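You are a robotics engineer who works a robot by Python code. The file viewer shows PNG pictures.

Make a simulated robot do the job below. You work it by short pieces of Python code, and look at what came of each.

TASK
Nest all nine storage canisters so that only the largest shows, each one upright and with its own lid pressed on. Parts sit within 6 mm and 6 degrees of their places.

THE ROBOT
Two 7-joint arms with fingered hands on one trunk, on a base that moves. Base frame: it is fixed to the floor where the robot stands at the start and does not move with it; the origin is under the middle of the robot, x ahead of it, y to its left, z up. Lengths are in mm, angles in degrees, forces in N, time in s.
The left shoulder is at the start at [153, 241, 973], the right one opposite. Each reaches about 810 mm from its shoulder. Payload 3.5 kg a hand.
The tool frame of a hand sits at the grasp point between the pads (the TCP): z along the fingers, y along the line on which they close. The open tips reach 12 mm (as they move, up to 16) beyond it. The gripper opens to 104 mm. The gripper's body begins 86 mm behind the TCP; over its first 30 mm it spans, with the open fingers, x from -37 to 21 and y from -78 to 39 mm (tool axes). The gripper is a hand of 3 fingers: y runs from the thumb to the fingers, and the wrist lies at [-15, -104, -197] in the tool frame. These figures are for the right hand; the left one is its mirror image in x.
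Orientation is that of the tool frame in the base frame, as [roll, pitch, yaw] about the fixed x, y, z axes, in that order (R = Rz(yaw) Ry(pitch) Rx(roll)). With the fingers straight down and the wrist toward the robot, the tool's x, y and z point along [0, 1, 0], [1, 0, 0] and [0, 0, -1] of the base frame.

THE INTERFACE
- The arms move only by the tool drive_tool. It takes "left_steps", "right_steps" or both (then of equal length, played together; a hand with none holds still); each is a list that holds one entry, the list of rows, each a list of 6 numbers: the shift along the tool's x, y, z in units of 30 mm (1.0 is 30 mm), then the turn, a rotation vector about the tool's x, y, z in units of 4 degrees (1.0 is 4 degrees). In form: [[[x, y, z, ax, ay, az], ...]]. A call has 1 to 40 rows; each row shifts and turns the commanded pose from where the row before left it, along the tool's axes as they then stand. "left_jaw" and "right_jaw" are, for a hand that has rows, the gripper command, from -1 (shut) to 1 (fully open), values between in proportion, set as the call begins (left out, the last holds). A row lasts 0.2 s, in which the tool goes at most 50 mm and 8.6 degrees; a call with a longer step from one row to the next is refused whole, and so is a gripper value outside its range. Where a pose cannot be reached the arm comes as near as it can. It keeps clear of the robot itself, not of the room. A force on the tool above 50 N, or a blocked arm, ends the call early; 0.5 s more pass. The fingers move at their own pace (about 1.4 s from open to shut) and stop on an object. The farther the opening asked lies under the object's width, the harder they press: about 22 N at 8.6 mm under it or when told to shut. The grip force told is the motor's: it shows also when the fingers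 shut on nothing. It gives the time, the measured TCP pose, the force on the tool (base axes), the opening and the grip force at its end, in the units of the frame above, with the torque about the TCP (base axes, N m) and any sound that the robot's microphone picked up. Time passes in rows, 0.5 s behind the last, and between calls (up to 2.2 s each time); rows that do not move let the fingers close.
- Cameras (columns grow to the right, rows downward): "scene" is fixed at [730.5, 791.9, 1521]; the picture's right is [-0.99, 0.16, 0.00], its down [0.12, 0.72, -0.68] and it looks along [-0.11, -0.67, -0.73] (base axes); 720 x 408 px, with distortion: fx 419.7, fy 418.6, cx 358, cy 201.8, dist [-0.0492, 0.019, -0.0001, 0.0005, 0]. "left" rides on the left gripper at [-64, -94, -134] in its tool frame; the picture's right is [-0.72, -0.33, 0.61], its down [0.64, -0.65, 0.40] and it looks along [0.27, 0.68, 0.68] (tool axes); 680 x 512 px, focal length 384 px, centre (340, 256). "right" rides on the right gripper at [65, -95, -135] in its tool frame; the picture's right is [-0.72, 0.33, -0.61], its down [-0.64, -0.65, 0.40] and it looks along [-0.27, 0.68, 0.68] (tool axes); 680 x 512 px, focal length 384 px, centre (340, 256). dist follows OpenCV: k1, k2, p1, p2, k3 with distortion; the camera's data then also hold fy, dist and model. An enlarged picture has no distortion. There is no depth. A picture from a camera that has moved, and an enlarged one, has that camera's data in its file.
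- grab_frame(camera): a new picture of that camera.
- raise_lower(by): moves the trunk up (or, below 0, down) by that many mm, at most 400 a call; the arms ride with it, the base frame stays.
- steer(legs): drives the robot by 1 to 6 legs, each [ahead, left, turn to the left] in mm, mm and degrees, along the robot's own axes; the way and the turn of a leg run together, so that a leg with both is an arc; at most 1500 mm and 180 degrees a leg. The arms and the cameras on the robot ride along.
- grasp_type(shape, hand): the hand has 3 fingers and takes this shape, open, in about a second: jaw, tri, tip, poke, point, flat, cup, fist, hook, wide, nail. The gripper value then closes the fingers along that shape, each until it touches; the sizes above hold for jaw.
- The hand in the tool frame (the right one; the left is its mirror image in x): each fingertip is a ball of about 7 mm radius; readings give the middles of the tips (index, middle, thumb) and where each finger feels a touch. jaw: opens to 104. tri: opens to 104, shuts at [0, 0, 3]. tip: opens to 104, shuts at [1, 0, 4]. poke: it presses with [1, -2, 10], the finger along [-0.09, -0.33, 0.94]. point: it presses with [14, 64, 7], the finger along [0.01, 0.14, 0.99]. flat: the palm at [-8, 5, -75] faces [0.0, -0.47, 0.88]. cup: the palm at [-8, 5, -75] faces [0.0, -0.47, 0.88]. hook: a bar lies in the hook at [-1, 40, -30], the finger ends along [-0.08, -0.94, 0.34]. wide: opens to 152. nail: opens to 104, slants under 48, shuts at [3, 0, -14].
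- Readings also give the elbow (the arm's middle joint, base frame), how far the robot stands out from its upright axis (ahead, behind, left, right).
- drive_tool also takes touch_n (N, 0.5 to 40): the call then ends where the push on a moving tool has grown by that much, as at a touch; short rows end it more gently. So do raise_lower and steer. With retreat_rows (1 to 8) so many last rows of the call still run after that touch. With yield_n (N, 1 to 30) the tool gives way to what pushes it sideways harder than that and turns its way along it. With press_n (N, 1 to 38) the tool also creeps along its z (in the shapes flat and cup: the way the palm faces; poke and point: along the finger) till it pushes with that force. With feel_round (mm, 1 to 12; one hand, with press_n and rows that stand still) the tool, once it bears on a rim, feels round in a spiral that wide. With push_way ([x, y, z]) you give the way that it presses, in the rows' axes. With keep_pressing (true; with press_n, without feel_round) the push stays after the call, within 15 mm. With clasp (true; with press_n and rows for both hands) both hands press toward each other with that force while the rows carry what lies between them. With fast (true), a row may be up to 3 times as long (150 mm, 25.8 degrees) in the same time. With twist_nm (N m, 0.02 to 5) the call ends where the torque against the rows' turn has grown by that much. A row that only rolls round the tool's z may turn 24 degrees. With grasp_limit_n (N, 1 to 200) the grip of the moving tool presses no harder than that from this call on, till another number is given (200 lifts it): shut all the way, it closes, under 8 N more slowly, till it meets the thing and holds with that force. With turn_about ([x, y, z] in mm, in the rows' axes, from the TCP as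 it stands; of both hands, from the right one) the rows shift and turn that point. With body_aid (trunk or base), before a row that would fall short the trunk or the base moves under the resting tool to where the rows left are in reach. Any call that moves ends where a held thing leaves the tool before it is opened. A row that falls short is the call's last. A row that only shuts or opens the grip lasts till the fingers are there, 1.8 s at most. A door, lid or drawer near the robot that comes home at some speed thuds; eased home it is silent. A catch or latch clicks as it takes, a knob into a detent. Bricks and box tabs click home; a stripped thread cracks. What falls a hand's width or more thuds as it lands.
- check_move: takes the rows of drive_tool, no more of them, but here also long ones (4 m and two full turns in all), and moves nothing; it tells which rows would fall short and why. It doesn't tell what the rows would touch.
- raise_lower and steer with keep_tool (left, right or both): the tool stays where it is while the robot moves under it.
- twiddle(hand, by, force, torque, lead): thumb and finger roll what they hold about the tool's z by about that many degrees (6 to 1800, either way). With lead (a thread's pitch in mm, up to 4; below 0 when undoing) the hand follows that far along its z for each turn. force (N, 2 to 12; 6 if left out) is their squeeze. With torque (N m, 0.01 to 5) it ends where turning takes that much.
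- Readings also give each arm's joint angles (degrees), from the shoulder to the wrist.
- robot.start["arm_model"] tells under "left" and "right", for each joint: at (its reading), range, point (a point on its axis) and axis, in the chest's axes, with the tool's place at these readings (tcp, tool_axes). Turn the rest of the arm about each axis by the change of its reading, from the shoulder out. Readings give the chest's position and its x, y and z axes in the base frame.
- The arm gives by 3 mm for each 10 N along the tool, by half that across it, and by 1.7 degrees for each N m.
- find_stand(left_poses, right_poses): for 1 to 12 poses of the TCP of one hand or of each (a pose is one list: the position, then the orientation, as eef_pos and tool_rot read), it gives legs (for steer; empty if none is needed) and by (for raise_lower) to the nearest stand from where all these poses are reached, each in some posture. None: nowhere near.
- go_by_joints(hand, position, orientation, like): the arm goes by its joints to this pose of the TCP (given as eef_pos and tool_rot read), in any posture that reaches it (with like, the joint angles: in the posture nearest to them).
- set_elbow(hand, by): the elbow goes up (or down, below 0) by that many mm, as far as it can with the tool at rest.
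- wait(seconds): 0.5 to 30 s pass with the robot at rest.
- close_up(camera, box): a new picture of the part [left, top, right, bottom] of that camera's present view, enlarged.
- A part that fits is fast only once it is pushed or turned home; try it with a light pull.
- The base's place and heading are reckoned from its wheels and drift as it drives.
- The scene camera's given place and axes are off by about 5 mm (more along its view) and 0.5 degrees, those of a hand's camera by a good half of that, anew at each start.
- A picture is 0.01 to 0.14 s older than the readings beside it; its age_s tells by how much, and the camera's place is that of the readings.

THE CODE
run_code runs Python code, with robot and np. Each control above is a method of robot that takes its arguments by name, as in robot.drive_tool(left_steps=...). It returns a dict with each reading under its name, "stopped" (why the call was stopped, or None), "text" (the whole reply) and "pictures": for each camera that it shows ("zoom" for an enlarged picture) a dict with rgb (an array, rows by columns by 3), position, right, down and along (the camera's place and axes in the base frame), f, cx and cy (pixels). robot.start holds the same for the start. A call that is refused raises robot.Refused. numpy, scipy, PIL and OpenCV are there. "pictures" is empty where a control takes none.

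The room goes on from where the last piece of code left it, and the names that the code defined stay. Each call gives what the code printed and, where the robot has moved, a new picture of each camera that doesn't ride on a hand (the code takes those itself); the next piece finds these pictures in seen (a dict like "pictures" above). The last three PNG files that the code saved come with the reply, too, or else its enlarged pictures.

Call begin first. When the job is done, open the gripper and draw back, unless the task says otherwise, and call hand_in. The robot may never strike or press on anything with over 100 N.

Request:
begin()

```text
The code runs in /workdir/runs/start0.
t: 0.0
left_eef_pos: [437.7, 283.5, 1058.3]
left_tool_rot: [-179.9, -0.1, 90.0]
left_contact_force: [-0.1, 0.2, -0.2]
left_ft_torque: [-0.02, 0.0, 0.0]
left_opening: 103.5
left_gripper_force: 0.1
left_shape: jaw
left_fingertips: [[-6.1, 58.2, 2.3], [11.6, 59.0, 4.1], [0.3, -59.1, 2.3]]
left_joint angles: [140.9, 62.8, -55.8, 120.2, 101.1, -115.2, 58.8]
left_elbow: [280.9, 494.3, 1065.7]
right_eef_pos: [440.6, -165.9, 995.0]
right_tool_rot: [-180.0, 0.0, 90.0]
right_contact_force: [-0.7, 0.0, 0.6]
right_ft_torque: [-0.05, 0.0, 0.0]
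right_opening: 103.5
right_gripper_force: 0.0
right_shape: jaw
right_fingertips: [[6.1, 58.7, 2.8], [-11.1, 59.3, 4.6], [0.3, -58.7, 2.1]]
right_joint angles: [131.2, 42.9, -55.4, 131.3, 94.9, -115.2, 85.6]
right_elbow: [368.4, -427.1, 1065.6]
trunk travel left (down, up): [-75.0, 679.0]
robot x, y, heading: [0.3, 0.5, -0.2]
stands out: [517.0, 240.0, 571.0, 502.0]
chest position: [134.9, -0.3, 982.2]
chest axes: [[0.9282, 0.0, -0.3722], [0.0, 1.0, 0.0], [0.3722, 0.0, 0.9282]]
at 0 s; pictures: scene
```

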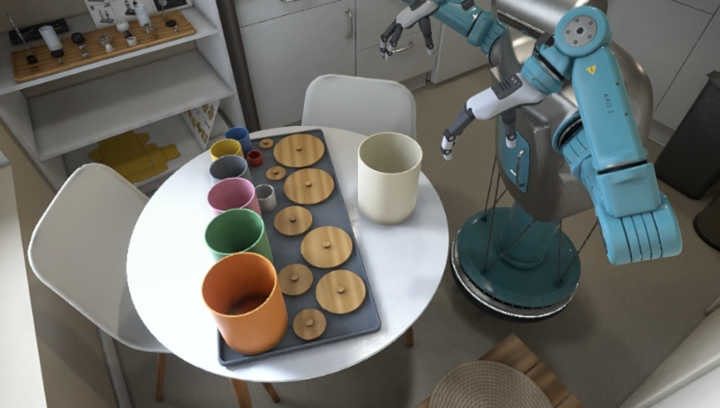

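```python
import json
from PIL import Image
print({k:v for k,v in robot.start.items() if k not in('pictures','text')})
def save(p,n):
    Image.fromarray(np.asarray(p['rgb']).astype('uint8')).save(n)
r=robot.close_up(camera='scene',box=[180,110,440,380])
print(r['text'])
z=r['pictures']['zoom'];print({k:v for k,v in z.items() if k!='rgb'},z['rgb'].shape)
save(z,'z.png')
for c in('left','right'):
    r=robot.grab_frame(camera=c);p=r['pictures'][c];save(p,c+'.png');print({k:v for k,v in p.items() if k!='rgb'})
```

```text
{'stopped': None, 't': 0.0, 'left_eef_pos': [437.7, 283.5, 1058.3], 'left_tool_rot': [-179.9, -0.1, 90.0], 'left_contact_force': [-0.1, 0.2, -0.2], 'left_ft_torque': [-0.02, 0.0, 0.0], 'left_opening': 103.5, 'left_gripper_force': 0.1, 'left_shape': 'jaw', 'left_fingertips': [[-6.1, 58.2, 2.3], [11.6, 59.0, 4.1], [0.3, -59.1, 2.3]], 'left_joint angles': [140.9, 62.8, -55.8, 120.2, 101.1, -115.2, 58.8], 'left_elbow': [280.9, 494.3, 1065.7], 'right_eef_pos': [440.6, -165.9, 995.0], 'right_tool_rot': [-180.0, 0.0, 90.0], 'right_contact_force': [-0.7, 0.0, 0.6], 'right_ft_torque': [-0.05, 0.0, 0.0], 'right_opening': 103.5, 'right_gripper_force': 0.0, 'right_shape': 'jaw', 'right_fingertips': [[6.1, 58.7, 2.8], [-11.1, 59.3, 4.6], [0.3, -58.7, 2.1]], 'right_joint angles': [131.2, 42.9, -55.4, 131.3, 94.9, -115.2, 85.6], 'right_elbow': [368.4, -427.1, 1065.6], 'trunk travel left (down, up)': [-75.0, 679.0], 'robot x, y, heading': [0.3, 0.5, -0.2], 'stands out': [517.0, 240.0, 571.0, 502.0], 'chest position': [134.9, -0.3, 982.2], 'chest axes': [[0.9282, 0.0, -0.3722], [0.0, 1.0, 0.0], [0.3722, 0.0, 0.9282]], 'arm_model': {'left': {'at': [140.91, 62.76, -55.8, 120.17, 101.08, -115.17, 58.79], 'range': [[-66.0, 170.0], [-23.0, 147.0], [-147.0, 147.0], [2.0, 144.0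], [-164.0, 164.0], [-115.0, 115.0], [-172.0, 172.0]], 'point': [[20.0, 173.5, 0.0], [20.0, 240.5, 0.0], [46.1, 321.0, 32.1], [107.8, 497.8, 133.7], [104.6, 445.4, 211.3], [81.6, 298.9, 328.9], [128.7, 298.9, 300.4]], 'axis': [[0.0, -1.0, 0.0], [-0.7762, 0.0, 0.6305], [-0.2886, -0.8891, -0.3553], [0.957, -0.2573, -0.1336], [0.1214, 0.7742, -0.6212], [-0.4423, -0.5181, -0.7321], [-0.8559, -0.0001, 0.5172]], 'slides': [False, False, False, False, False, False, False], 'tcp': [252.0, 283.8, 184.7], 'tool_axes': [[0.0, 1.0, 0.0001], [0.9281, 0.0, 0.3723], [0.3723, 0.0001, -0.9281]]}, 'right': {'at': [131.17, 42.87, -55.43, 131.33, 94.95, -115.16, 85.6], 'range': [[-66.0, 170.0], [-23.0, 147.0], [-147.0, 147.0], [2.0, 144.0], [-164.0, 164.0], [-115.0, 115.0], [-172.0, 172.0]], 'point': [[20.0, -173.5, 0.0], [20.0, -240.5, 0.0], [69.9, -302.1, 43.7], [187.8, -428.4, 168.4], [171.3, -351.2, 218.8], [109.2, -180.3, 271.6], [156.3, -180.3, 243.1]], 'axis': [[0.0, -1.0, 0.0], [0.6583, 0.0, -0.7527], [0.5517, -0.6803, 0.4825], [-0.8327, -0.4159, 0.3656], [-0.3283, 0.9024, 0.279], [0.5161, -0.076, 0.8531], [0.8556, 0.0001, -0.5176]], 'slides': [False, False, False, False, False, False, False], 'tcp': [279.5, -165.3, 127.3], 'tool_axes': [[-0.0005, 1.0, -0.0006], [0.9283, 0.0007, 0.3718], [0.3718, -0.0004, -0.9283]]}}}
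1.50 times; it has an f, cx and cy of its own
{'position': array([ 730.5,  791.9, 1521. ]), 'right': array([-0.9865,  0.164 ,  0.    ]), 'down': array([ 0.1203,  0.7237, -0.6796]), 'along': array([-0.1114, -0.6704, -0.7336]), 'f': 628.6, 'cx': 433.5, 'cy': 139.2, 'age_s': 0.064} (411, 720, 3)
{'position': array([ 343. ,  219.6, 1192.2]), 'right': array([-0.3266, -0.7187, -0.6138]), 'down': array([-0.6526,  0.6413, -0.4036]), 'along': array([ 0.6838,  0.2687, -0.6785]), 'f': 383.7, 'cx': 340.0, 'cy': 256.0, 'age_s': 0.031}
{'position': array([ 345.4, -100.2, 1128.9]), 'right': array([ 0.3255, -0.7198,  0.6132]), 'down': array([-0.6527, -0.6402, -0.4051]), 'along': array([ 0.6842, -0.2684, -0.6781]), 'f': 383.7, 'cx': 340.0, 'cy': 256.0, 'age_s': 0.022}
at 0 s; pictures: z.png, left.png, right.png
```

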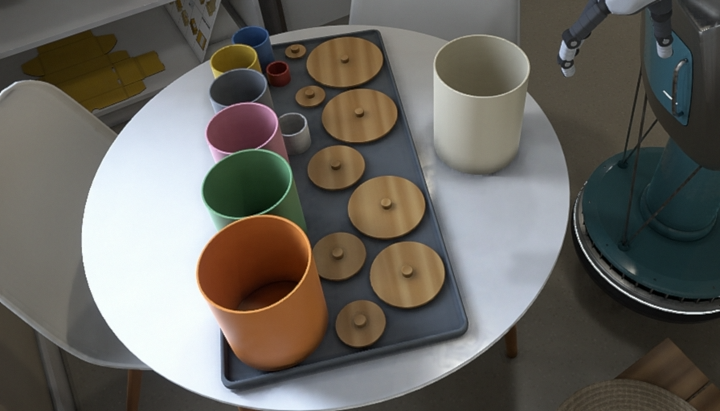

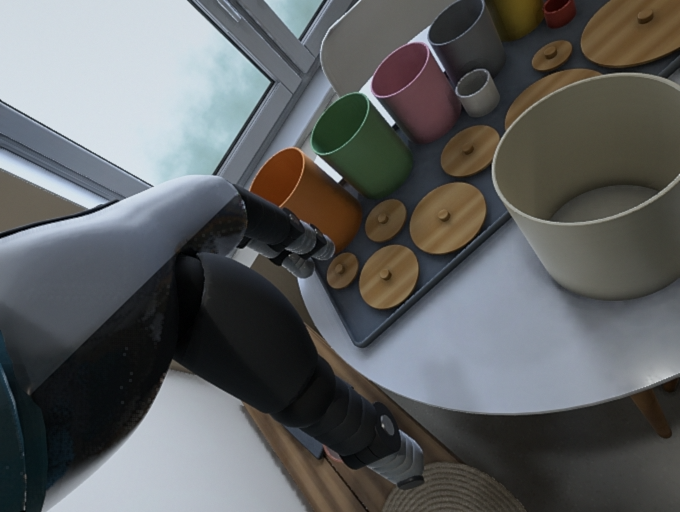

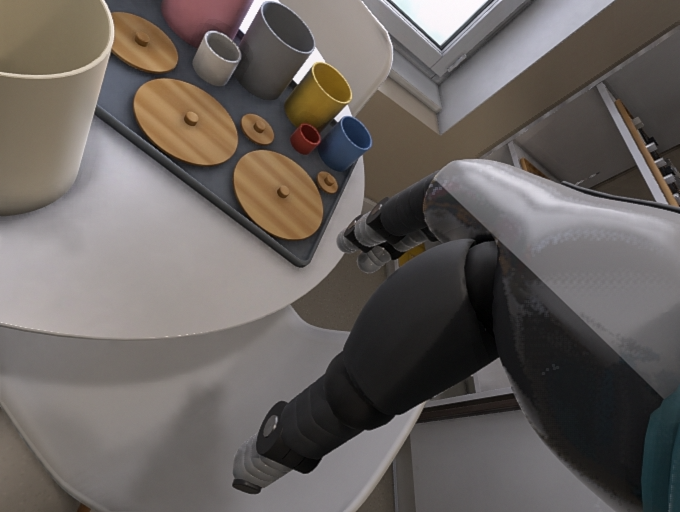

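```python
import cv2, pickle
from scipy.spatial.transform import Rotation as Rot
from scipy.optimize import least_squares
np.set_printoptions(precision=2,suppress=True,linewidth=160)
PICS={}
def cu(cam,box,n):
    r=robot.close_up(camera=cam,box=list(box));p=r['pictures']['zoom'];PICS[n]=p;save(p,n+'.png');return p
def gf(cam,n):
    r=robot.grab_frame(camera=cam);p=r['pictures'][cam];PICS[n]=p;save(p,n+'.png');return p
gf('left','L0');gf('right','R0');p=gf('scene','S0');print({k:v for k,v in p.items() if k!='rgb'})
cu('scene',[195,115,345,215],'s1')
cu('scene',[190,195,390,365],'s2')
cu('scene',[320,120,470,235],'s3')
for n in('s1','s2','s3'):print({k:v for k,v in PICS[n].items() if k in('f','cx','cy')},PICS[n]['rgb'].shape)
```

```text
{'position': array([ 730.5,  791.9, 1521. ]), 'right': array([-0.99,  0.16,  0.  ]), 'down': array([ 0.12,  0.72, -0.68]), 'along': array([-0.11, -0.67, -0.73]), 'f': 419.7, 'cx': 358.0, 'cy': 201.8, 'fy': 418.6, 'dist': array([-0.05,  0.02, -0.  ,  0.  ,  0.  ]), 'model': 'radial', 'age_s': 0.064}
{'f': 1706.9, 'cx': 720.9, 'cy': 357.2} (411, 720, 3)
{'f': 998.5, 'cx': 524.4, 'cy': 16.2} (411, 720, 3)
{'f': 1490.9, 'cx': 227.6, 'cy': 292.6} (411, 720, 3)
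at 0 s; pictures: s1.png, s2.png, s3.png
```

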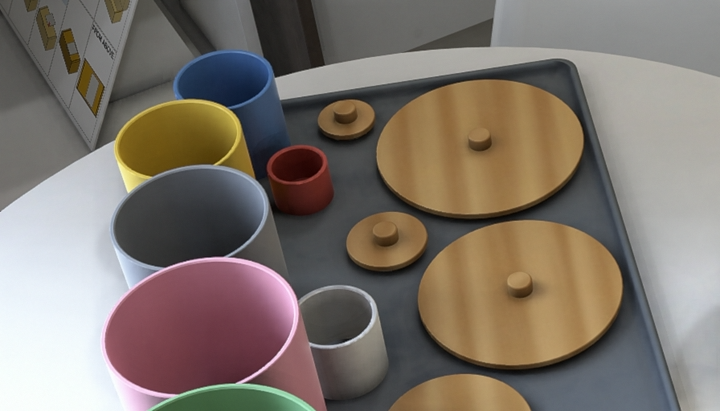

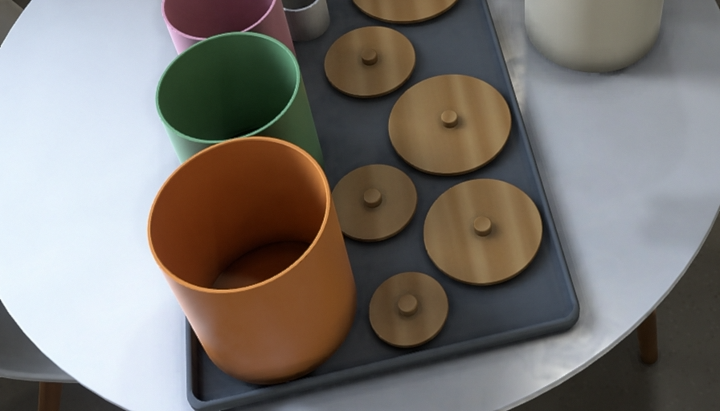

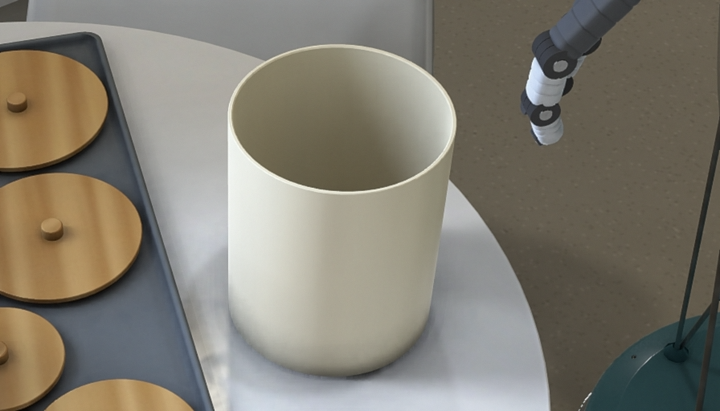

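```python
def cam(p):
    R=np.array([p['right'],p['down'],p['along']],float)
    U,_,V=np.linalg.svd(R);return np.array(p['position'],float),U@V
def ray(p,uv):
    if isinstance(p,str):p=PICS[p]
    o,R=cam(p);d=np.array([(uv[0]-p['cx'])/p['f'],(uv[1]-p['cy'])/p.get('fy',p['f']),1.]);d=R.T@d
    return o,d/np.linalg.norm(d)
def proj(p,X):
    if isinstance(p,str):p=PICS[p]
    o,R=cam(p);c=(np.atleast_2d(X)-o)@R.T
    return np.c_[p['cx']+p['f']*c[:,0]/c[:,2],p['cy']+p.get('fy',p['f'])*c[:,1]/c[:,2]]
def onz(p,uv,z):
    o,d=ray(p,uv);return o+d*(z-o[2])/d[2]
def tri(obs):
    A=np.zeros((3,3));b=np.zeros(3);rs=[ray(p,uv) for p,uv in obs]
    for o,d in rs:
        M=np.eye(3)-np.outer(d,d);A+=M;b+=M@o
    X=np.linalg.solve(A,b)
    return X,np.array([np.linalg.norm(np.cross(X-o,d)) for o,d in rs])
K={'A':[('s1',(480,136)),('R0',(284,191)),('L0',(646,15))],'B':[('s1',(520,281)),('R0',(192,118))],'tiny':[('s1',(345,108)),('R0',(329,180))],'small':[('s1',(385,230)),('R0',(259,126)),('L0',(552,52))],
'C':[('s2',(369,56)),('R0',(142,38)),('L0',(468,149))],'D':[('s2',(449,117)),('L0',(444,214))],'E':[('s2',(371,196)),('L0',(385,218))],'F':[('s2',(482,224)),('L0',(384,274))],'G':[('s2',(407,303)),('L0',(343,269))]}
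for k,o in K.items():print(k,*tri(o))
print(PICS['S0']['right'].tolist())
cu('right',[90,0,380,218],'r1');cu('left',[240,30,540,330],'l1');cu('left',[440,0,680,310],'l2')
```

```text
A [ 744.04 -127.52  757.32] [7.65 2.14 8.53]
B [728.21  13.7  760.6 ] [2.31 2.31]
tiny [ 833.73 -175.66  760.1 ] [4.59 4.59]
small [810.53 -43.43 757.05] [7.59 1.16 7.79]
C [776.   128.71 757.02] [5.27 2.06 6.96]
D [704.87 219.07 762.13] [3.86 3.86]
E [783.   291.26 756.54] [4.33 4.33]
F [689.87 338.66 763.47] [3.22 3.22]
G [760.53 396.93 754.23] [3.32 3.32]
[-0.9865, 0.164, 0.0]
at 0 s; pictures: r1.png, l1.png, l2.png
```

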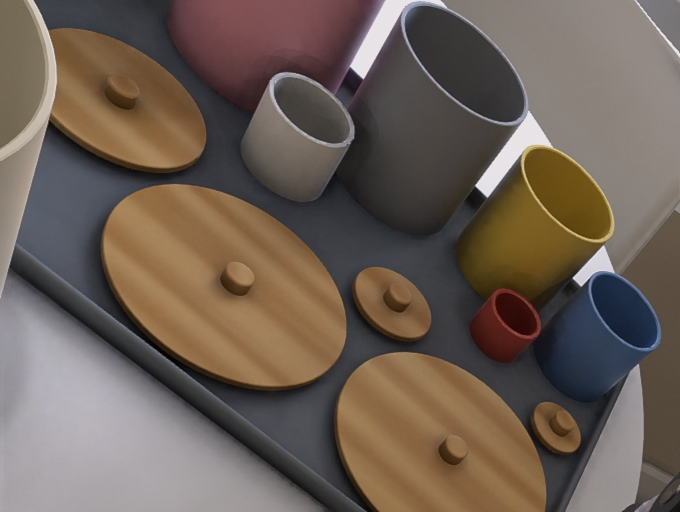

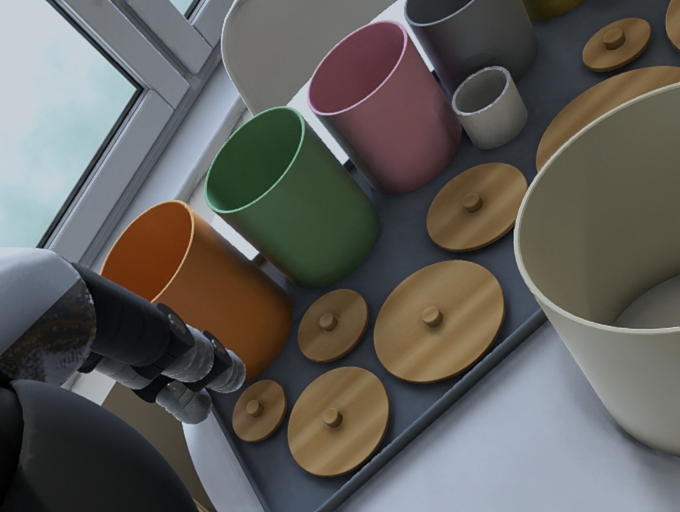

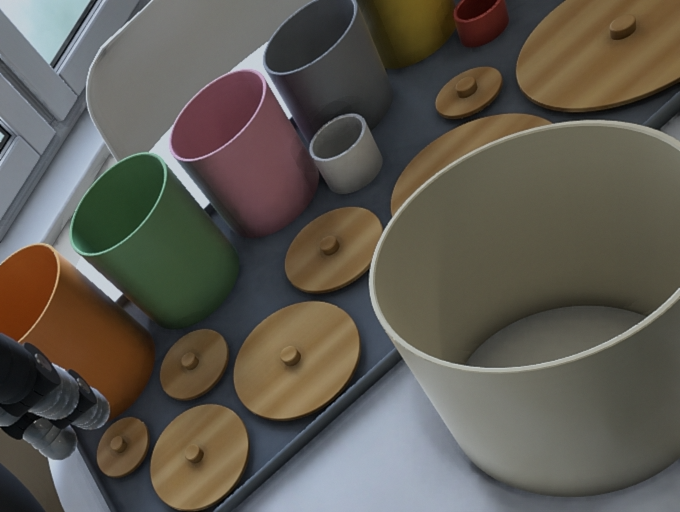

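```python
def fitc(obs,z0,fixz=False):
    P=np.array([onz(p,uv,z0) for p,pts in obs for uv in pts]);c=P.mean(0);r=np.linalg.norm(P-c,axis=1).mean()
    def f(q):
        z=z0 if fixz else q[3]
        return [np.linalg.norm(onz(p,uv,z)[:2]-q[:2])-q[2] for p,pts in obs for uv in pts]
    s=least_squares(f,[c[0],c[1],r,z0]);return s.x,np.std(s.fun)
RIM={'cream':([('s3',[(228,118),(457,121),(337,43),(346,194)]),('l2',[(370,275),(480,370),(600,121),(450,167),(600,344)])],900),
'orange':([('s2',[(148,228),(332,200),(255,137),(225,293)]),('l1',[(178,200),(194,228),(103,268),(170,280)])],890),
'green':([('s2',[(156,100),(301,78),(240,32),(205,143)]),('l2',[(72,228),(150,153),(167,175),(90,257),(140,229)])],870),
'pink':([('s1',[(102,340),(299,315),(215,258)]),('l2',[(171,142),(248,70),(266,90),(190,162),(240,139)])],860),
'grey':([('s1',[(110,228),(270,208),(200,165)]),('r1',[(401,22),(527,105),(420,2),(505,127),(440,92)])],840),
'yellow':([('s1',[(114,148),(243,130),(185,99)]),('r1',[(521,165),(536,146),(614,225),(597,243),(550,214)])],820),
'blue':([('s1',[(173,85),(274,74),(228,50)]),('r1',[(588,288),(603,272),(661,333),(645,351)])],800),
'white':([('s1',[(378,312),(338,285),(332,348)]),('r1',[(269,86),(288,72),(355,130),(338,146)]),('l2',[(310,150),(365,124),(350,114),(323,162)])],790),
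'red':([('s1',[(267,166),(328,162),(298,145),(297,184)]),('r1',[(492,300),(505,289),(541,326),(528,338)])],775)}
for k,(o,z) in RIM.items():print(k,*fitc(o,z))
LID={'A':[('s1',[(376,155),(584,138),(490,79),(470,215)])],'B':[('s1',[(418,298),(623,288),(525,220),(515,365)])],'tiny':[('s1',[(318,120),(375,117),(347,99),(346,137)])],'small':[('s1',[(346,242),(427,237),(388,211),(385,268)])],
'C':[('s2',[(324,63),(415,58),(370,26),(369,95)])],'D':[('s2',[(388,125),(511,122),(452,74),(450,173)])],'E':[('s2',[(332,203),(417,200),(374,164),(372,239)])],'F':[('s2',[(423,232),(543,229),(482,178),(484,283)])],'G':[('s2',[(369,310),(448,307),(409,272),(408,345)])]}
for k,o in LID.items():print(k,*fitc(o,748,True))
for uv in[(343,377),(232,320),(431,315)]:print(onz('s3',uv,735))
```

```text
cream [538.76 105.46  69.28 913.56] 5.479854009980394
orange [868.05 376.8   63.27 894.46] 2.5056252354351254
green [882.04 245.54  58.24 876.41] 4.180630391224671
pink [899.58 127.27  53.85 855.93] 5.495626416624051
grey [914.38  13.72  46.33 842.92] 1.807815614418271
yellow [929.4  -80.66  39.71 826.35] 1.9162649598824288
blue [ 907.87 -159.51   33.5   808.29] 2.3853019394301187
white [838.55  60.37  25.91 790.32] 5.464319079673041
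red [ 864.63 -106.96   19.91  774.79] 2.1814265228090366
A [ 745.44 -141.99   72.64  748.  ] 0.39745436100509113
B [729.88   6.16  65.55 748.  ] 0.12023226475828733
tiny [ 837.1  -186.51   20.68  748.  ] 0.625717238738706
small [813.21 -55.48  27.   748.  ] 0.5011626751896768
C [777.78 118.74  45.97 748.  ] 0.06096555971742169
D [706.62 209.81  59.03 748.  ] 0.019050741772735587
E [783.36 286.46  38.81 748.  ] 0.6501119500582999
F [690.86 331.09  52.76 748.  ] 0.07492087326346676
G [762.1  395.17  32.66 748.  ] 0.0689704188362721
[546.27 164.05 735.  ]
[612.38 100.17 735.  ]
[472.45 118.62 735.  ]
at 0 s; pictures: none, as the robot has not moved
```

```python
ST=dict(robot.start)
def upd(r):
    for k,v in r.items():
        if k not in('pictures',):ST[k]=v
    return r
def pose(h):
    return np.array(ST[h+'_eef_pos'],float),Rot.from_euler('xyz',ST[h+'_tool_rot'],degrees=True).as_matrix()
R_DOWN=np.array([[0,1,0],[1,0,0],[0,0,-1.]]).T
def Rd(yaw=0,pitch=0,roll=0):
    # fingers down; yaw about base z; pitch>0 leans the fingers forward
    return Rot.from_euler('z',yaw,degrees=True).as_matrix()@Rot.from_euler('y',-pitch,degrees=True).as_matrix()@Rot.from_euler('x',roll,degrees=True).as_matrix()@R_DOWN
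def eul(R):return Rot.from_matrix(R).as_euler('xyz',degrees=True).tolist()
def mkrows(p0,R0,p1,R1,step=30,astep=6,n=None,ease=False):
    rv=Rot.from_matrix(R0.T@R1).as_rotvec()
    if n is None:n=max(1,int(np.ceil(np.linalg.norm(p1-p0)/step)),int(np.ceil(np.degrees(np.linalg.norm(rv))/astep)))
    s=np.linspace(0,1,n+1)
    if ease and n>=2:
        n+=3;u=np.linspace(0,1,n+1);w=np.minimum(1,np.minimum(np.arange(1,n+1),np.arange(n,0,-1))/3.);s=np.r_[0,np.cumsum(w)/w.sum()]
    rows=[]
    for i in range(n):
        Ri=R0@Rot.from_rotvec(rv*s[i]).as_matrix();ds=s[i+1]-s[i]
        rows.append(list(map(float,np.r_[Ri.T@(p1-p0)*ds/30,np.degrees(rv)*ds/4])))
    return rows
def chk(h,p,R):
    p0,R0=pose(h);r=robot.check_move(**{h+'_steps':[mkrows(p0,R0,np.array(p,float),R,n=10)]});return r
for h,p,y in[('right',(837,-186,760),0),('right',(930,-80,900),0),('right',(930,-80,830),0),('right',(900,127,980),20),('right',(762,395,760),40),('left',(762,395,760),0),('left',(868,377,1050),0),('left',(908,-160,820),-30),('left',(539,105,1100),-30),('right',(539,105,1100),30)]:
    print(h,p,y,chk(h,p,Rd(y))['text'])
```

```text
right (837, -186, 760) 0 every row is in reach
right fingertips at the last pose, as now bent (base frame): [[895.0, -179.0, 757.0], [896.0, -196.0, 756.0], [778.0, -185.0, 758.0]]
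right (930, -80, 900) 0 right hand would fall short: row 8, 9, 10 (row 8: the arm is stretched; short by 26.0 mm and 0.0 degrees; no clear posture reaches the last pose from here; it does with the base 200.0 mm ahead and 0.0 to the left; with body_aid the robot looks for a place from which the rows are in reach)
right fingertips at the last pose, as now bent (base frame): [[988.0, -73.0, 897.0], [989.0, -90.0, 896.0], [871.0, -79.0, 898.0]]
right (930, -80, 830) 0 right hand would fall short: row 8, 9, 10 (row 8: the arm is stretched; short by 15.0 mm and 0.0 degrees; no clear posture reaches the last pose from here; it does with the base 200.0 mm ahead and 0.0 to the left; with body_aid the robot looks for a place from which the rows are in reach)
right fingertips at the last pose, as now bent (base frame): [[988.0, -73.0, 827.0], [989.0, -90.0, 826.0], [871.0, -79.0, 828.0]]
right (900, 127, 980) 20 right hand would fall short: row 7, 8, 9, 10 (row 7: the arm is stretched; short by 22.0 mm and 1.0 degrees; no clear posture reaches the last pose from here; it does with the base 300.0 mm ahead and 0.0 to the left; with body_aid the robot looks for a place from which the rows are in reach)
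right fingertips at the last pose, as now bent (base frame): [[952.0, 153.0, 977.0], [959.0, 138.0, 976.0], [844.0, 108.0, 978.0]]
right (762, 395, 760) 40 right hand would fall short: row 7, 8, 9, 10 (row 7: joint 2 at its end (1 is at the shoulder); short by 31.0 mm and 2.0 degrees; no clear posture reaches the last pose from here; it does with the base 212.0 mm ahead and 212.0 to the left; with body_aid the robot looks for a place from which the rows are in reach)
right fingertips at the last pose, as now bent (base frame): [[802.0, 438.0, 757.0], [814.0, 425.0, 756.0], [717.0, 358.0, 758.0]]
left (762, 395, 760) 0 every row is in reach
left fingertips at the last pose, as now bent (base frame): [[820.0, 389.0, 758.0], [821.0, 406.0, 757.0], [703.0, 395.0, 759.0]]
left (868, 377, 1050) 0 left hand would fall short: row 8, 9, 10 (row 8: the arm is stretched; short by 27.0 mm and 0.0 degrees; no clear posture reaches the last pose from here; it does with the base 200.0 mm ahead and 0.0 to the left; with body_aid the robot looks for a place from which the rows are in reach)
left fingertips at the last pose, as now bent (base frame): [[925.0, 371.0, 1048.0], [926.0, 388.0, 1047.0], [808.0, 377.0, 1049.0]]
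left (908, -160, 820) -30 left hand would fall short: row 8, 9, 10 (row 8: the arm is stretched; short by 62.0 mm and 3.0 degrees; no clear posture reaches the last pose from here; it does with the base 300.0 mm ahead and 0.0 to the left; with body_aid the robot looks for a place from which the rows are in reach)
left fingertips at the last pose, as now bent (base frame): [[954.0, -194.0, 819.0], [964.0, -180.0, 818.0], [856.0, -131.0, 820.0]]
left (539, 105, 1100) -30 every row is in reach
left fingertips at the last pose, as now bent (base frame): [[585.0, 71.0, 1098.0], [594.0, 86.0, 1097.0], [487.0, 135.0, 1099.0]]
right (539, 105, 1100) 30 every row is in reach
right fingertips at the last pose, as now bent (base frame): [[586.0, 140.0, 1097.0], [596.0, 126.0, 1096.0], [488.0, 76.0, 1098.0]]
at 0 s; pictures: scene
```

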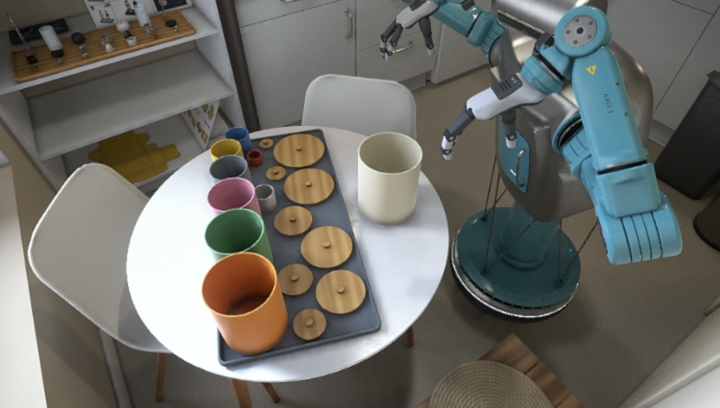

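```python
def rayS(uv):
    p=PICS['S0'];Kk=np.array([[p['f'],0,p['cx']],[0,p['fy'],p['cy']],[0,0,1]])
    x=cv2.undistortPoints(np.array([[uv]],float),Kk,np.array(p['dist'],float))[0,0];o,R=cam(p);return o,R.T@np.r_[x,1]
def onS(uv,z):
    o,d=rayS(uv);return o+d*(z-o[2])/d[2]
T=np.array([onS(uv,735) for uv in[(449,240),(127,255),(280,382),(300,125),(400,338),(165,347),(425,176),(165,180)]]);print(T)
s=least_squares(lambda q:np.linalg.norm(T[:,:2]-q[:2],axis=1)-q[2],[800,100,400]);print(s.x,s.fun)
print('leg',onS((410,346),0),'base',onS((452,260),60),onS((580,275),60),'chair back',onS((415,100),800),onS((305,95),800))
print('tray',[onS(uv,745) for uv in[(322,129),(380,328),(220,364)]])
cu('scene',[280,40,640,400],'s4')
tg=[[930,-80,900]+eul(Rd(0)),[837,-186,755]+eul(Rd(0)),[914,14,960]+eul(Rd(0))]
tl=[[868,377,1070]+eul(Rd(0)),[539,105,1100]+eul(Rd(-20)),[690,331,755]+eul(Rd(0))]
print(robot.find_stand(left_poses=tl,right_poses=tg)['text'])
```

```text
[[ 419.56  230.34  735.  ]
 [1166.26  151.98  735.  ]
 [ 826.93  496.82  735.  ]
 [ 734.58 -275.19  735.  ]
 [ 589.68  448.92  735.  ]
 [1046.95  394.39  735.  ]
 [ 416.28    9.12  735.  ]
 [1114.25  -91.87  735.  ]]
[785.11 111.47 386.29] [-1.9  -3.    1.32  3.65  3.67 -0.8  -3.52  0.59]
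leg [428.18 165.61   0.  ] base [ 172.75 -147.45   60.  ] [-327.94   14.85   60.  ] chair back [ 381.03 -255.35  800.  ] [ 708.43 -337.61  800.  ]
tray [array([ 670.47, -230.55,  745.  ]), array([625.69, 426.29, 745.  ]), array([935.51, 449.65, 745.  ])]
legs: [[150.0, 150.0, 0.0]]
by: 0.0
at 0 s; pictures: scene, s4.png
```

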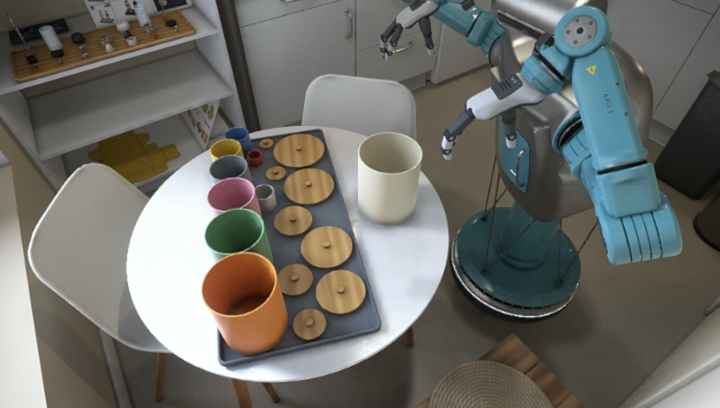

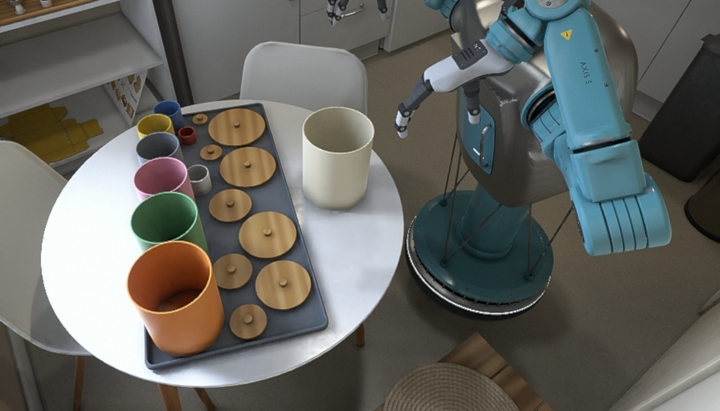

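```python
r=upd(robot.steer(legs=[[115,60,0]],touch_n=15));print(r['text'])
for h,p,y in[('right',(837,-186,760),0),('right',(930,-80,930),0),('right',(930,-80,830),0),('right',(900,127,980),20),('right',(882,245,1000),30),('right',(783,286,760),40),('left',(762,395,760),0),('left',(868,377,1050),0),('left',(908,-160,820),-35),('left',(930,-80,840),-30),('left',(539,105,1100),-30),('left',(539,105,900),-40),('right',(539,105,1100),40),('right',(539,105,920),40)]:
    print(h,p,y,chk(h,p,Rd(y))['text'].split('\n')[0])
```

```text
t: 3.1
left_eef_pos: [551.7, 344.1, 1058.4]
left_tool_rot: [-179.9, -0.1, 90.1]
left_contact_force: [0.1, -0.5, 1.4]
left_ft_torque: [-0.02, 0.0, 0.01]
left_opening: 103.5
left_gripper_force: 0.1
left_shape: jaw
left_fingertips: [[-6.1, 58.2, 2.3], [11.6, 59.0, 4.1], [0.3, -59.1, 2.3]]
left_joint angles: [140.9, 62.8, -55.8, 120.2, 101.1, -115.2, 58.8]
left_elbow: [400.7, 560.8, 1064.0]
right_eef_pos: [557.2, -104.8, 995.4]
right_tool_rot: [-180.0, 0.0, 90.1]
right_contact_force: [-0.5, 0.4, 0.2]
right_ft_torque: [-0.01, 0.0, 0.0]
right_opening: 103.5
right_gripper_force: 0.1
right_shape: jaw
right_fingertips: [[6.1, 58.7, 2.8], [-11.1, 59.3, 4.6], [0.3, -58.7, 2.1]]
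right_joint angles: [131.2, 42.9, -55.4, 131.3, 95.0, -115.2, 85.6]
right_elbow: [488.1, -367.7, 1066.3]
trunk travel left (down, up): [-75.0, 679.0]
robot x, y, heading: [117.4, 60.9, 0.3]
stands out: [517.0, 240.0, 571.0, 502.0]
chest position: [248.6, 60.0, 980.2]
chest axes: [[0.9282, 0.0015, -0.3721], [-0.0016, 1.0, 0.0], [0.3721, 0.0006, 0.9282]]
right (837, -186, 760) 0 every row is in reach
right (930, -80, 930) 0 every row is in reach
right (930, -80, 830) 0 every row is in reach
right (900, 127, 980) 20 right hand would fall short: row 9, 10 (row 9: the arm is stretched; short by 11.0 mm and 1.0 degrees; no clear posture reaches the last pose from here; it does with the base 200.0 mm ahead and 0.0 to the left; it does with the tool turned by [10.0, -28.0, 0.0] degrees about the base axes; with body_aid the robot looks for a place from which the rows are in reach)
right (882, 245, 1000) 30 right hand would fall short: row 8, 9, 10 (row 8: joint 2 at its end (1 is at the shoulder); short by 9.0 mm and 0.0 degrees; no clear posture reaches the last pose from here; it does with the base 200.0 mm ahead and 0.0 to the left; with body_aid the robot looks for a place from which the rows are in reach)
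right (783, 286, 760) 40 right hand would fall short: row 10 (row 10: joint 2 at its end (1 is at the shoulder); short by 22.0 mm and 2.0 degrees; no clear posture reaches the last pose from here; it does with the base 100.0 mm ahead and 0.0 to the left; it does with the tool turned by [30.0, -3.0, 0.0] degrees about the base axes; with body_aid the robot looks for a place from which the rows are in reach)
left (762, 395, 760) 0 every row is in reach
left (868, 377, 1050) 0 every row is in reach
left (908, -160, 820) -35 left hand would fall short: row 9, 10 (row 9: joint 2 at its end (1 is at the shoulder); short by 56.0 mm and 3.0 degrees; no clear posture reaches the last pose from here; it does with the base 141.0 mm ahead and -141.0 to the left; with body_aid the robot looks for a place from which the rows are in reach)
left (930, -80, 840) -30 left hand would fall short: row 9, 10 (row 9: joint 2 at its end (1 is at the shoulder); short by 35.0 mm and 2.0 degrees; no clear posture reaches the last pose from here; it does with the base 200.0 mm ahead and 0.0 to the left; with body_aid the robot looks for a place from which the rows are in reach)
left (539, 105, 1100) -30 every row is in reach
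left (539, 105, 900) -40 every row is in reach
right (539, 105, 1100) 40 every row is in reach
right (539, 105, 920) 40 every row is in reach
at 3 s; pictures: scene
```

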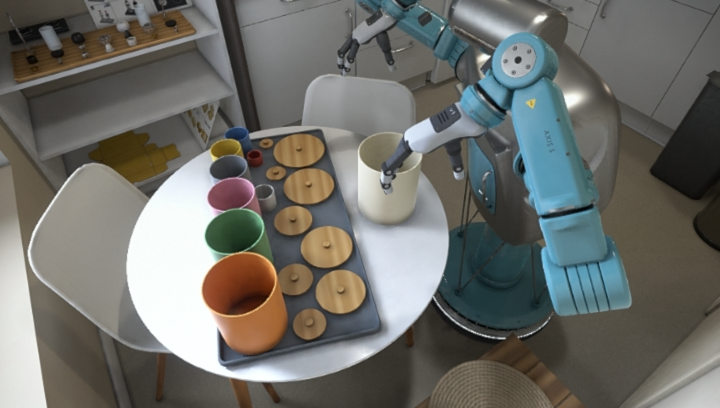

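```python
def brief(h,r=None):
    p,R=pose(h)
    print(h,'pos',p,'rot',np.array(ST[h+'_tool_rot']),'F',ST[h+'_contact_force'],'T',ST[h+'_ft_torque'],'open',ST[h+'_opening'],'gf',ST[h+'_gripper_force'],'elb',ST[h+'_elbow'],'stopped',ST.get('stopped'))
def drive(h,rows,jaw=None,**kw):
    a={h+'_steps':[rows]}
    if jaw is not None:a[h+'_jaw']=float(jaw)
    return upd(robot.drive_tool(**a,**kw))
Z=[0.]*6
def jawv(mm,full=104):return float(np.clip(2*mm/full-1,-1,1))
def snap(h,n,box=None):
    p=gf(h,n) if box is None else cu(h,box,n)
    p['hand']=h;p['tool']=pose(h);return p
def tobox(h,X,half):
    # box round a base-frame point in the present view
    p,R=pose(h);c=camnom(h,p,R);uv=proj(c,X)[0]
    w=half;hh=half*512/680
    u=np.clip(uv[0],w,680-w);v=np.clip(uv[1],hh,512-hh)
    return [float(u-w),float(v-hh),float(u+w),float(v+hh)]
NOM={}
for h,n in(('left','L0'),('right','R0')):
    p0=np.array(robot.start[h+'_eef_pos']);R0=Rot.from_euler('xyz',robot.start[h+'_tool_rot'],degrees=True).as_matrix()
    o,Rc=cam(PICS[n]);NOM[h]=(R0.T@(o-p0),Rc@R0);print(h,NOM[h])
def camnom(h,p,R):
    o=p+R@NOM[h][0];Rc=NOM[h][1]@R.T
    return dict(position=o,right=Rc[0],down=Rc[1],along=Rc[2],f=383.7,cx=340.,cy=256.)
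ims=[]
for sh in('jaw','tri','tip','nail'):
    upd(robot.grasp_type(shape=sh,hand='right'))
    for o in (30,14):
        r=drive('right',[Z]*6,jawv(o));print(sh,o,ST['right_opening'],ST['right_fingertips'])
    p,R=pose('right');ims.append(snap('right','tmp',tobox('right',p,110))['rgb'])
Image.fromarray(np.vstack([np.hstack(ims[:2]),np.hstack(ims[2:])]).astype('uint8')).save('shapes.png')
print(r['text'])
```

```text
left (array([ -63.67,  -94.93, -133.85]), array([[-0.72, -0.33,  0.61],
       [ 0.64, -0.65,  0.41],
       [ 0.27,  0.68,  0.68]]))
right (array([  65.7,  -95.2, -133.9]), array([[-0.72,  0.33, -0.61],
       [-0.64, -0.65,  0.41],
       [-0.27,  0.68,  0.68]]))
jaw 30 28.7 [[5.7, 21.5, 3.7], [-11.0, 22.0, 4.5], [0.3, -23.7, 2.5]]
jaw 14 13.0 [[5.7, 13.8, 4.8], [-10.7, 14.3, 4.1], [0.1, -15.0, 2.4]]
tri 30 30.2 [[8.0, 20.9, 3.5], [-9.4, 22.6, 3.8], [0.3, -22.8, 3.2]]
tri 14 16.3 [[8.8, 14.3, 2.4], [-8.5, 14.2, 3.6], [0.7, -14.7, 2.7]]
tip 30 29.1 [[0.3, 22.3, 4.6], [-9.2, -4.6, -47.8], [-0.1, -22.5, 3.0]]
tip 14 14.6 [[0.5, 13.6, 4.1], [-9.2, -4.6, -47.8], [0.1, -14.9, 2.4]]
nail 30 30.5 [[2.0, 21.8, -13.9], [-9.2, -4.6, -47.8], [2.0, -22.8, -15.6]]
nail 14 14.5 [[3.6, 14.6, -13.9], [-8.9, -2.8, -47.1], [2.7, -14.7, -14.4]]
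t: 26.0
left_eef_pos: [551.6, 344.0, 1058.4]
left_tool_rot: [-179.9, -0.1, 90.1]
left_contact_force: [0.0, -1.0, 0.4]
left_mean force: [0.01, 0.0, 0.19]
left_ft_torque: [-0.01, -0.02, -0.01]
left_opening: 103.5
left_gripper_force: 0.0
left_shape: jaw
left_fingertips: [[-6.1, 58.2, 2.3], [11.6, 59.0, 4.1], [0.3, -59.1, 2.3]]
left_joint angles: [140.9, 62.8, -55.8, 120.2, 101.1, -115.2, 58.8]
left_elbow: [400.7, 560.8, 1064.0]
right_eef_pos: [557.1, -104.9, 995.3]
right_tool_rot: [-180.0, 0.0, 90.1]
right_contact_force: [-0.6, 0.3, -0.5]
right_mean force: [-0.19, -0.01, -0.05]
right_ft_torque: [0.04, -0.03, -0.01]
right_opening: 14.5
right_gripper_force: 0.0
right_shape: nail
right_fingertips: [[3.6, 14.6, -13.9], [-8.9, -2.8, -47.1], [2.7, -14.7, -14.4]]
right_joint angles: [131.2, 42.9, -55.4, 131.3, 94.9, -115.2, 85.6]
right_elbow: [488.1, -367.7, 1066.3]
right joints allow a turn about the tool's z of: [80.0, -200.0]
trunk travel left (down, up): [-75.0, 679.0]
robot x, y, heading: [117.3, 60.9, 0.3]
stands out: [513.0, 240.0, 571.0, 502.0]
chest position: [248.6, 59.9, 980.2]
chest axes: [[0.9282, 0.0015, -0.3722], [-0.0016, 1.0, 0.0], [0.3722, 0.0006, 0.9282]]
at 26 s; pictures: scene, tmp.png, shapes.png
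```

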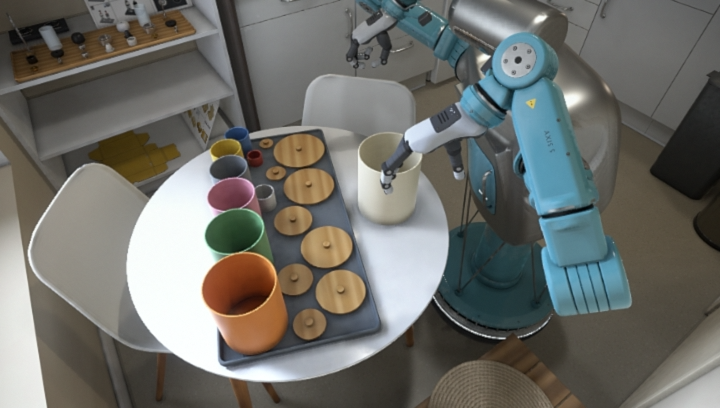

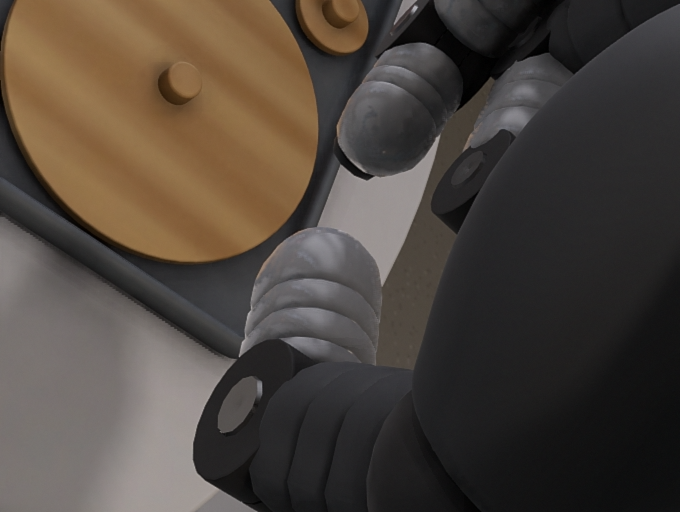

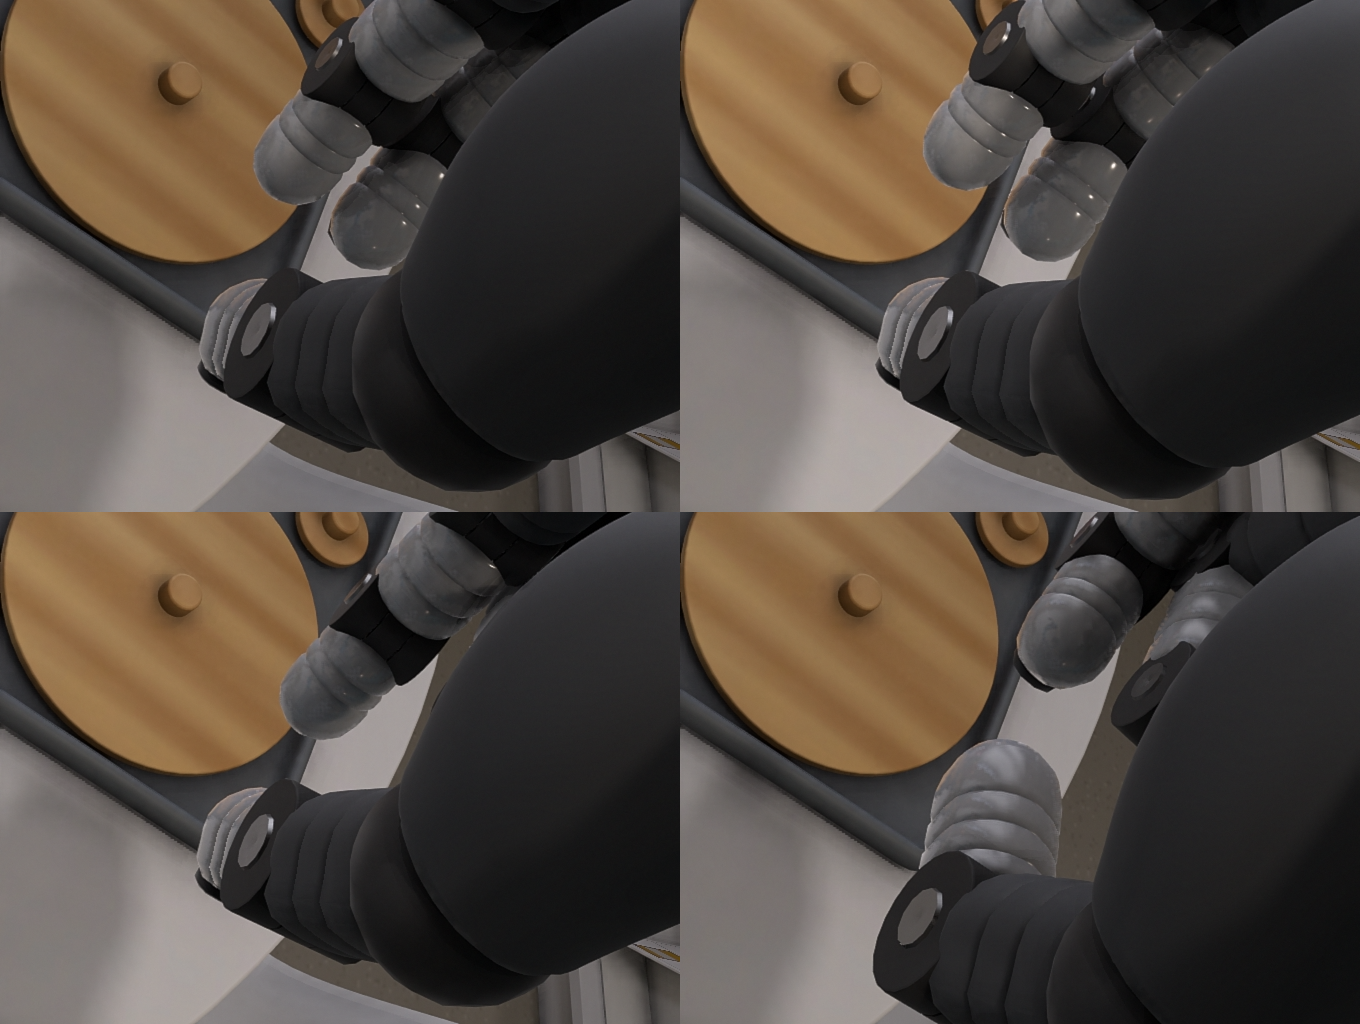

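```python
def move(h,p,R=None,step=30,astep=6,jaw=None,fix=1,ease=True,tol=0.6,**kw):
    p=np.array(p,float);p0,R0=pose(h)
    if R is None:R=R0
    rows=mkrows(p0,R0,p,R,step,astep,ease=ease)
    for i in range(0,len(rows),39):
        r=drive(h,rows[i:i+39]+([Z] if i+39>=len(rows) else []),jaw,**kw)
        if r['stopped']:print('STOPPED',r['stopped']);brief(h);return r
    for _ in range(fix):
        p0,R0=pose(h);e=np.linalg.norm(p-p0);a=np.degrees(Rot.from_matrix(R0.T@R).magnitude())
        if e>8 or a>4:print('FAR OFF',e,a,r['text'][:400]);break
        if e>tol or a>0.3:r=drive(h,mkrows(p0,R0,p,R,n=1)+[Z])
    return r
upd(robot.grasp_type(shape='tri',hand='right'));drive('right',[Z]*3,jawv(26))
SV=[]
for i,(p,y,pi) in enumerate([((620,-120,960),0,0),((700,-200,930),25,0),((720,-60,930),-25,0),((720,-40,950),35,-10),((800,-120,900),0,-15)]):
    move('right',p,Rd(y,pi));brief('right');snap('right',f'Ra{i}');SV.append(f'Ra{i}')
def mosaic(names,fn,cols=2):
    ims=[np.asarray(PICS[n]['rgb'] if isinstance(n,str) else n).astype('uint8') for n in names]
    H=max(i.shape[0] for i in ims);W=max(i.shape[1] for i in ims)
    ims=[np.pad(i,((0,H-i.shape[0]),(0,W-i.shape[1]),(0,0))) for i in ims]
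    while len(ims)%cols:ims.append(ims[0]*0)
    Image.fromarray(np.vstack([np.hstack(ims[i:i+cols]) for i in range(0,len(ims),cols)])).save(fn)
mosaic(SV[:4],'m.png')
```

```text
right pos [ 618.3 -119.9  959.9] rot [-179.9    0.1   90.1] F [0.8, 0.4, 0.2] T [-0.01, -0.03, -0.03] open 26.6 gf 0.0 elb [469.2, -392.5, 1057.3] stopped None
right pos [ 700.6 -199.8  930.7] rot [179.9   0.  114.7] F [-0.4, 0.3, 0.0] T [-0.01, 0.0, 0.01] open 26.6 gf 0.1 elb [434.0, -432.4, 1006.0] stopped None
right pos [721.1 -59.6 929. ] rot [180.    0.   65.2] F [0.0, 0.2, 0.4] T [-0.01, 0.02, -0.01] open 26.6 gf 0.0 elb [532.4, -290.0, 1078.5] stopped None
right pos [721.4 -38.8 950. ] rot [-169.8    0.3  124.9] F [0.0, -0.3, 0.1] T [0.02, 0.01, 0.0] open 26.6 gf 0.0 elb [528.6, -308.6, 1055.5] stopped None
right pos [ 798.6 -120.2  900.5] rot [-165.    -0.3   89.9] F [-0.3, -0.3, 0.3] T [0.0, -0.02, 0.01] open 26.6 gf 0.1 elb [536.4, -306.0, 1039.3] stopped None
at 43 s; pictures: scene, Ra3.png, Ra4.png, m.png
```

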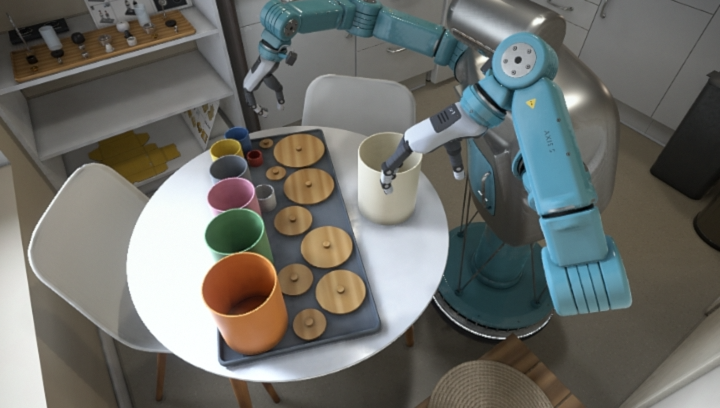

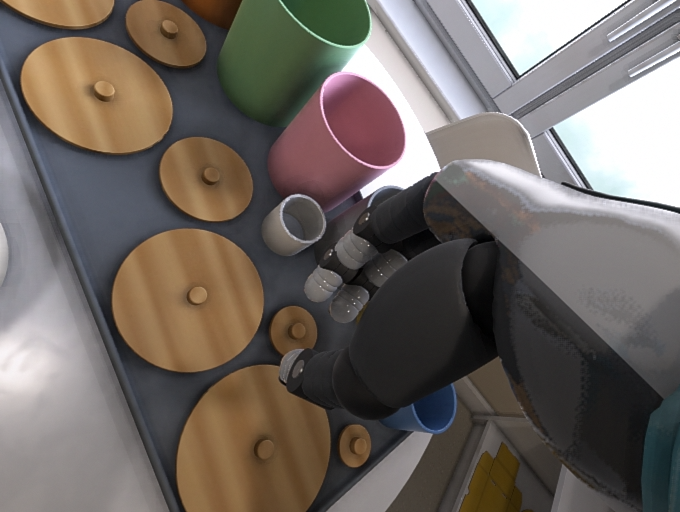

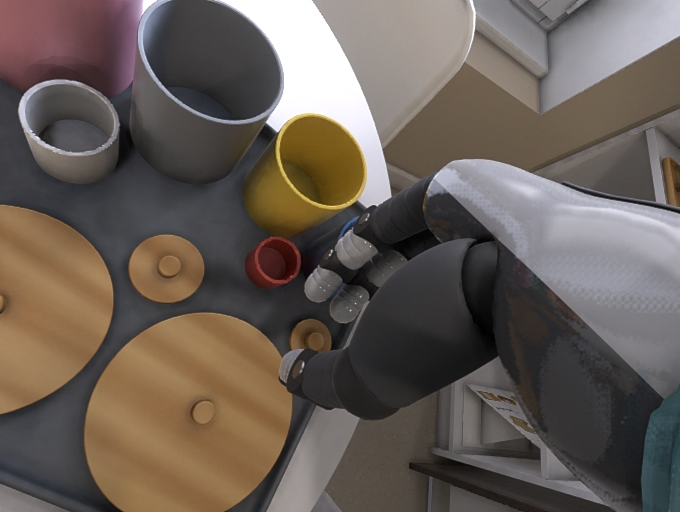

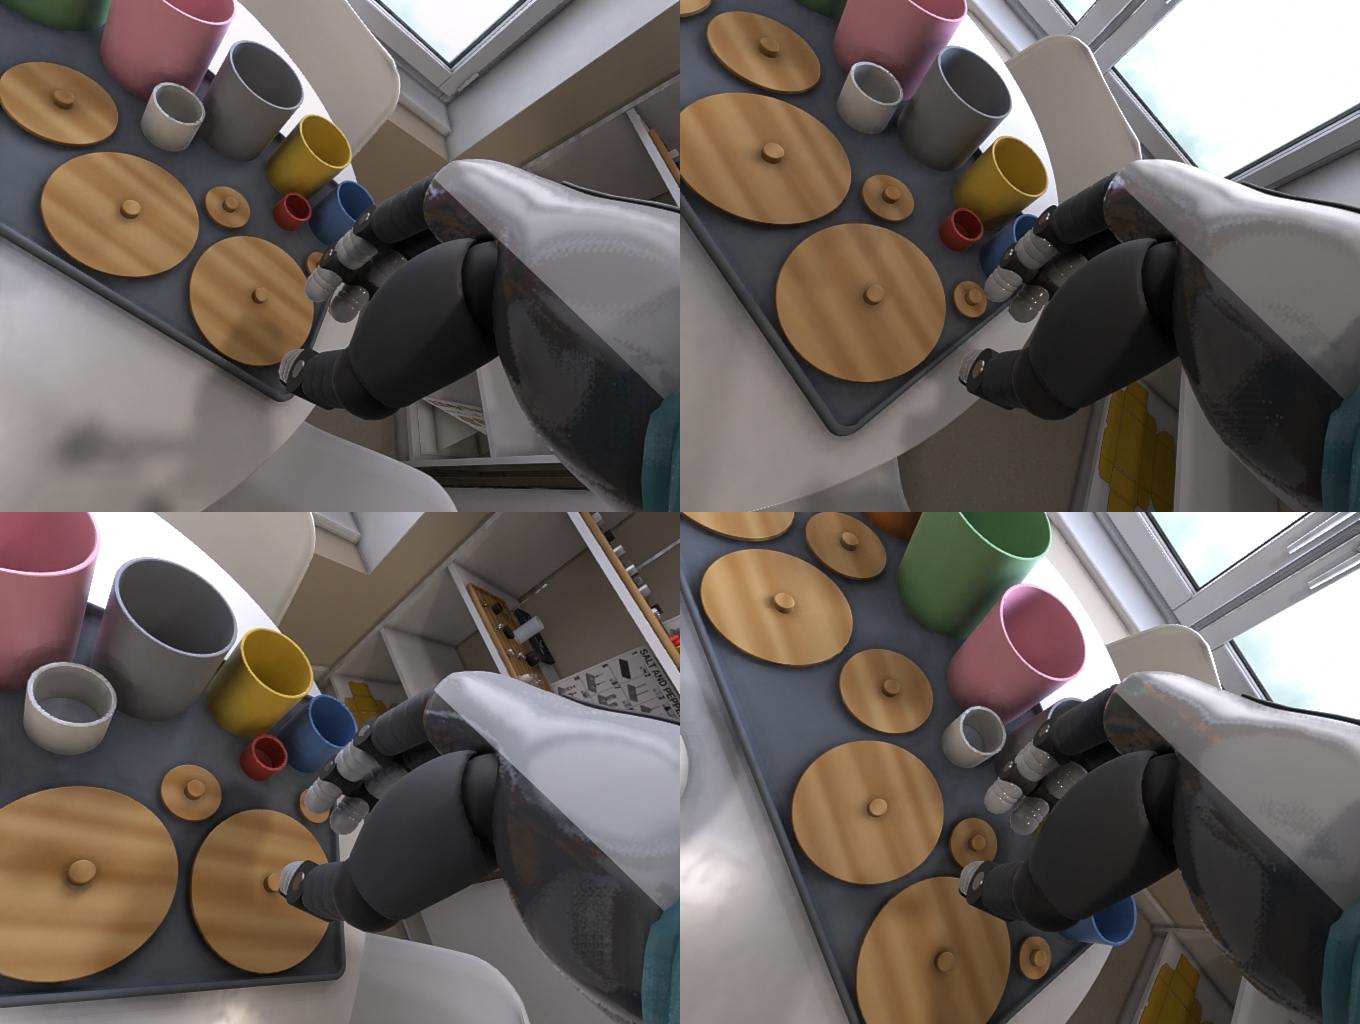

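```python
snap('right','t1',[115,190,325,348]);snap('right','t2',[0,40,180,175]);snap('right','t3',[230,100,390,250])
```

```text
at 43 s; pictures: t1.png, t2.png, t3.png
```

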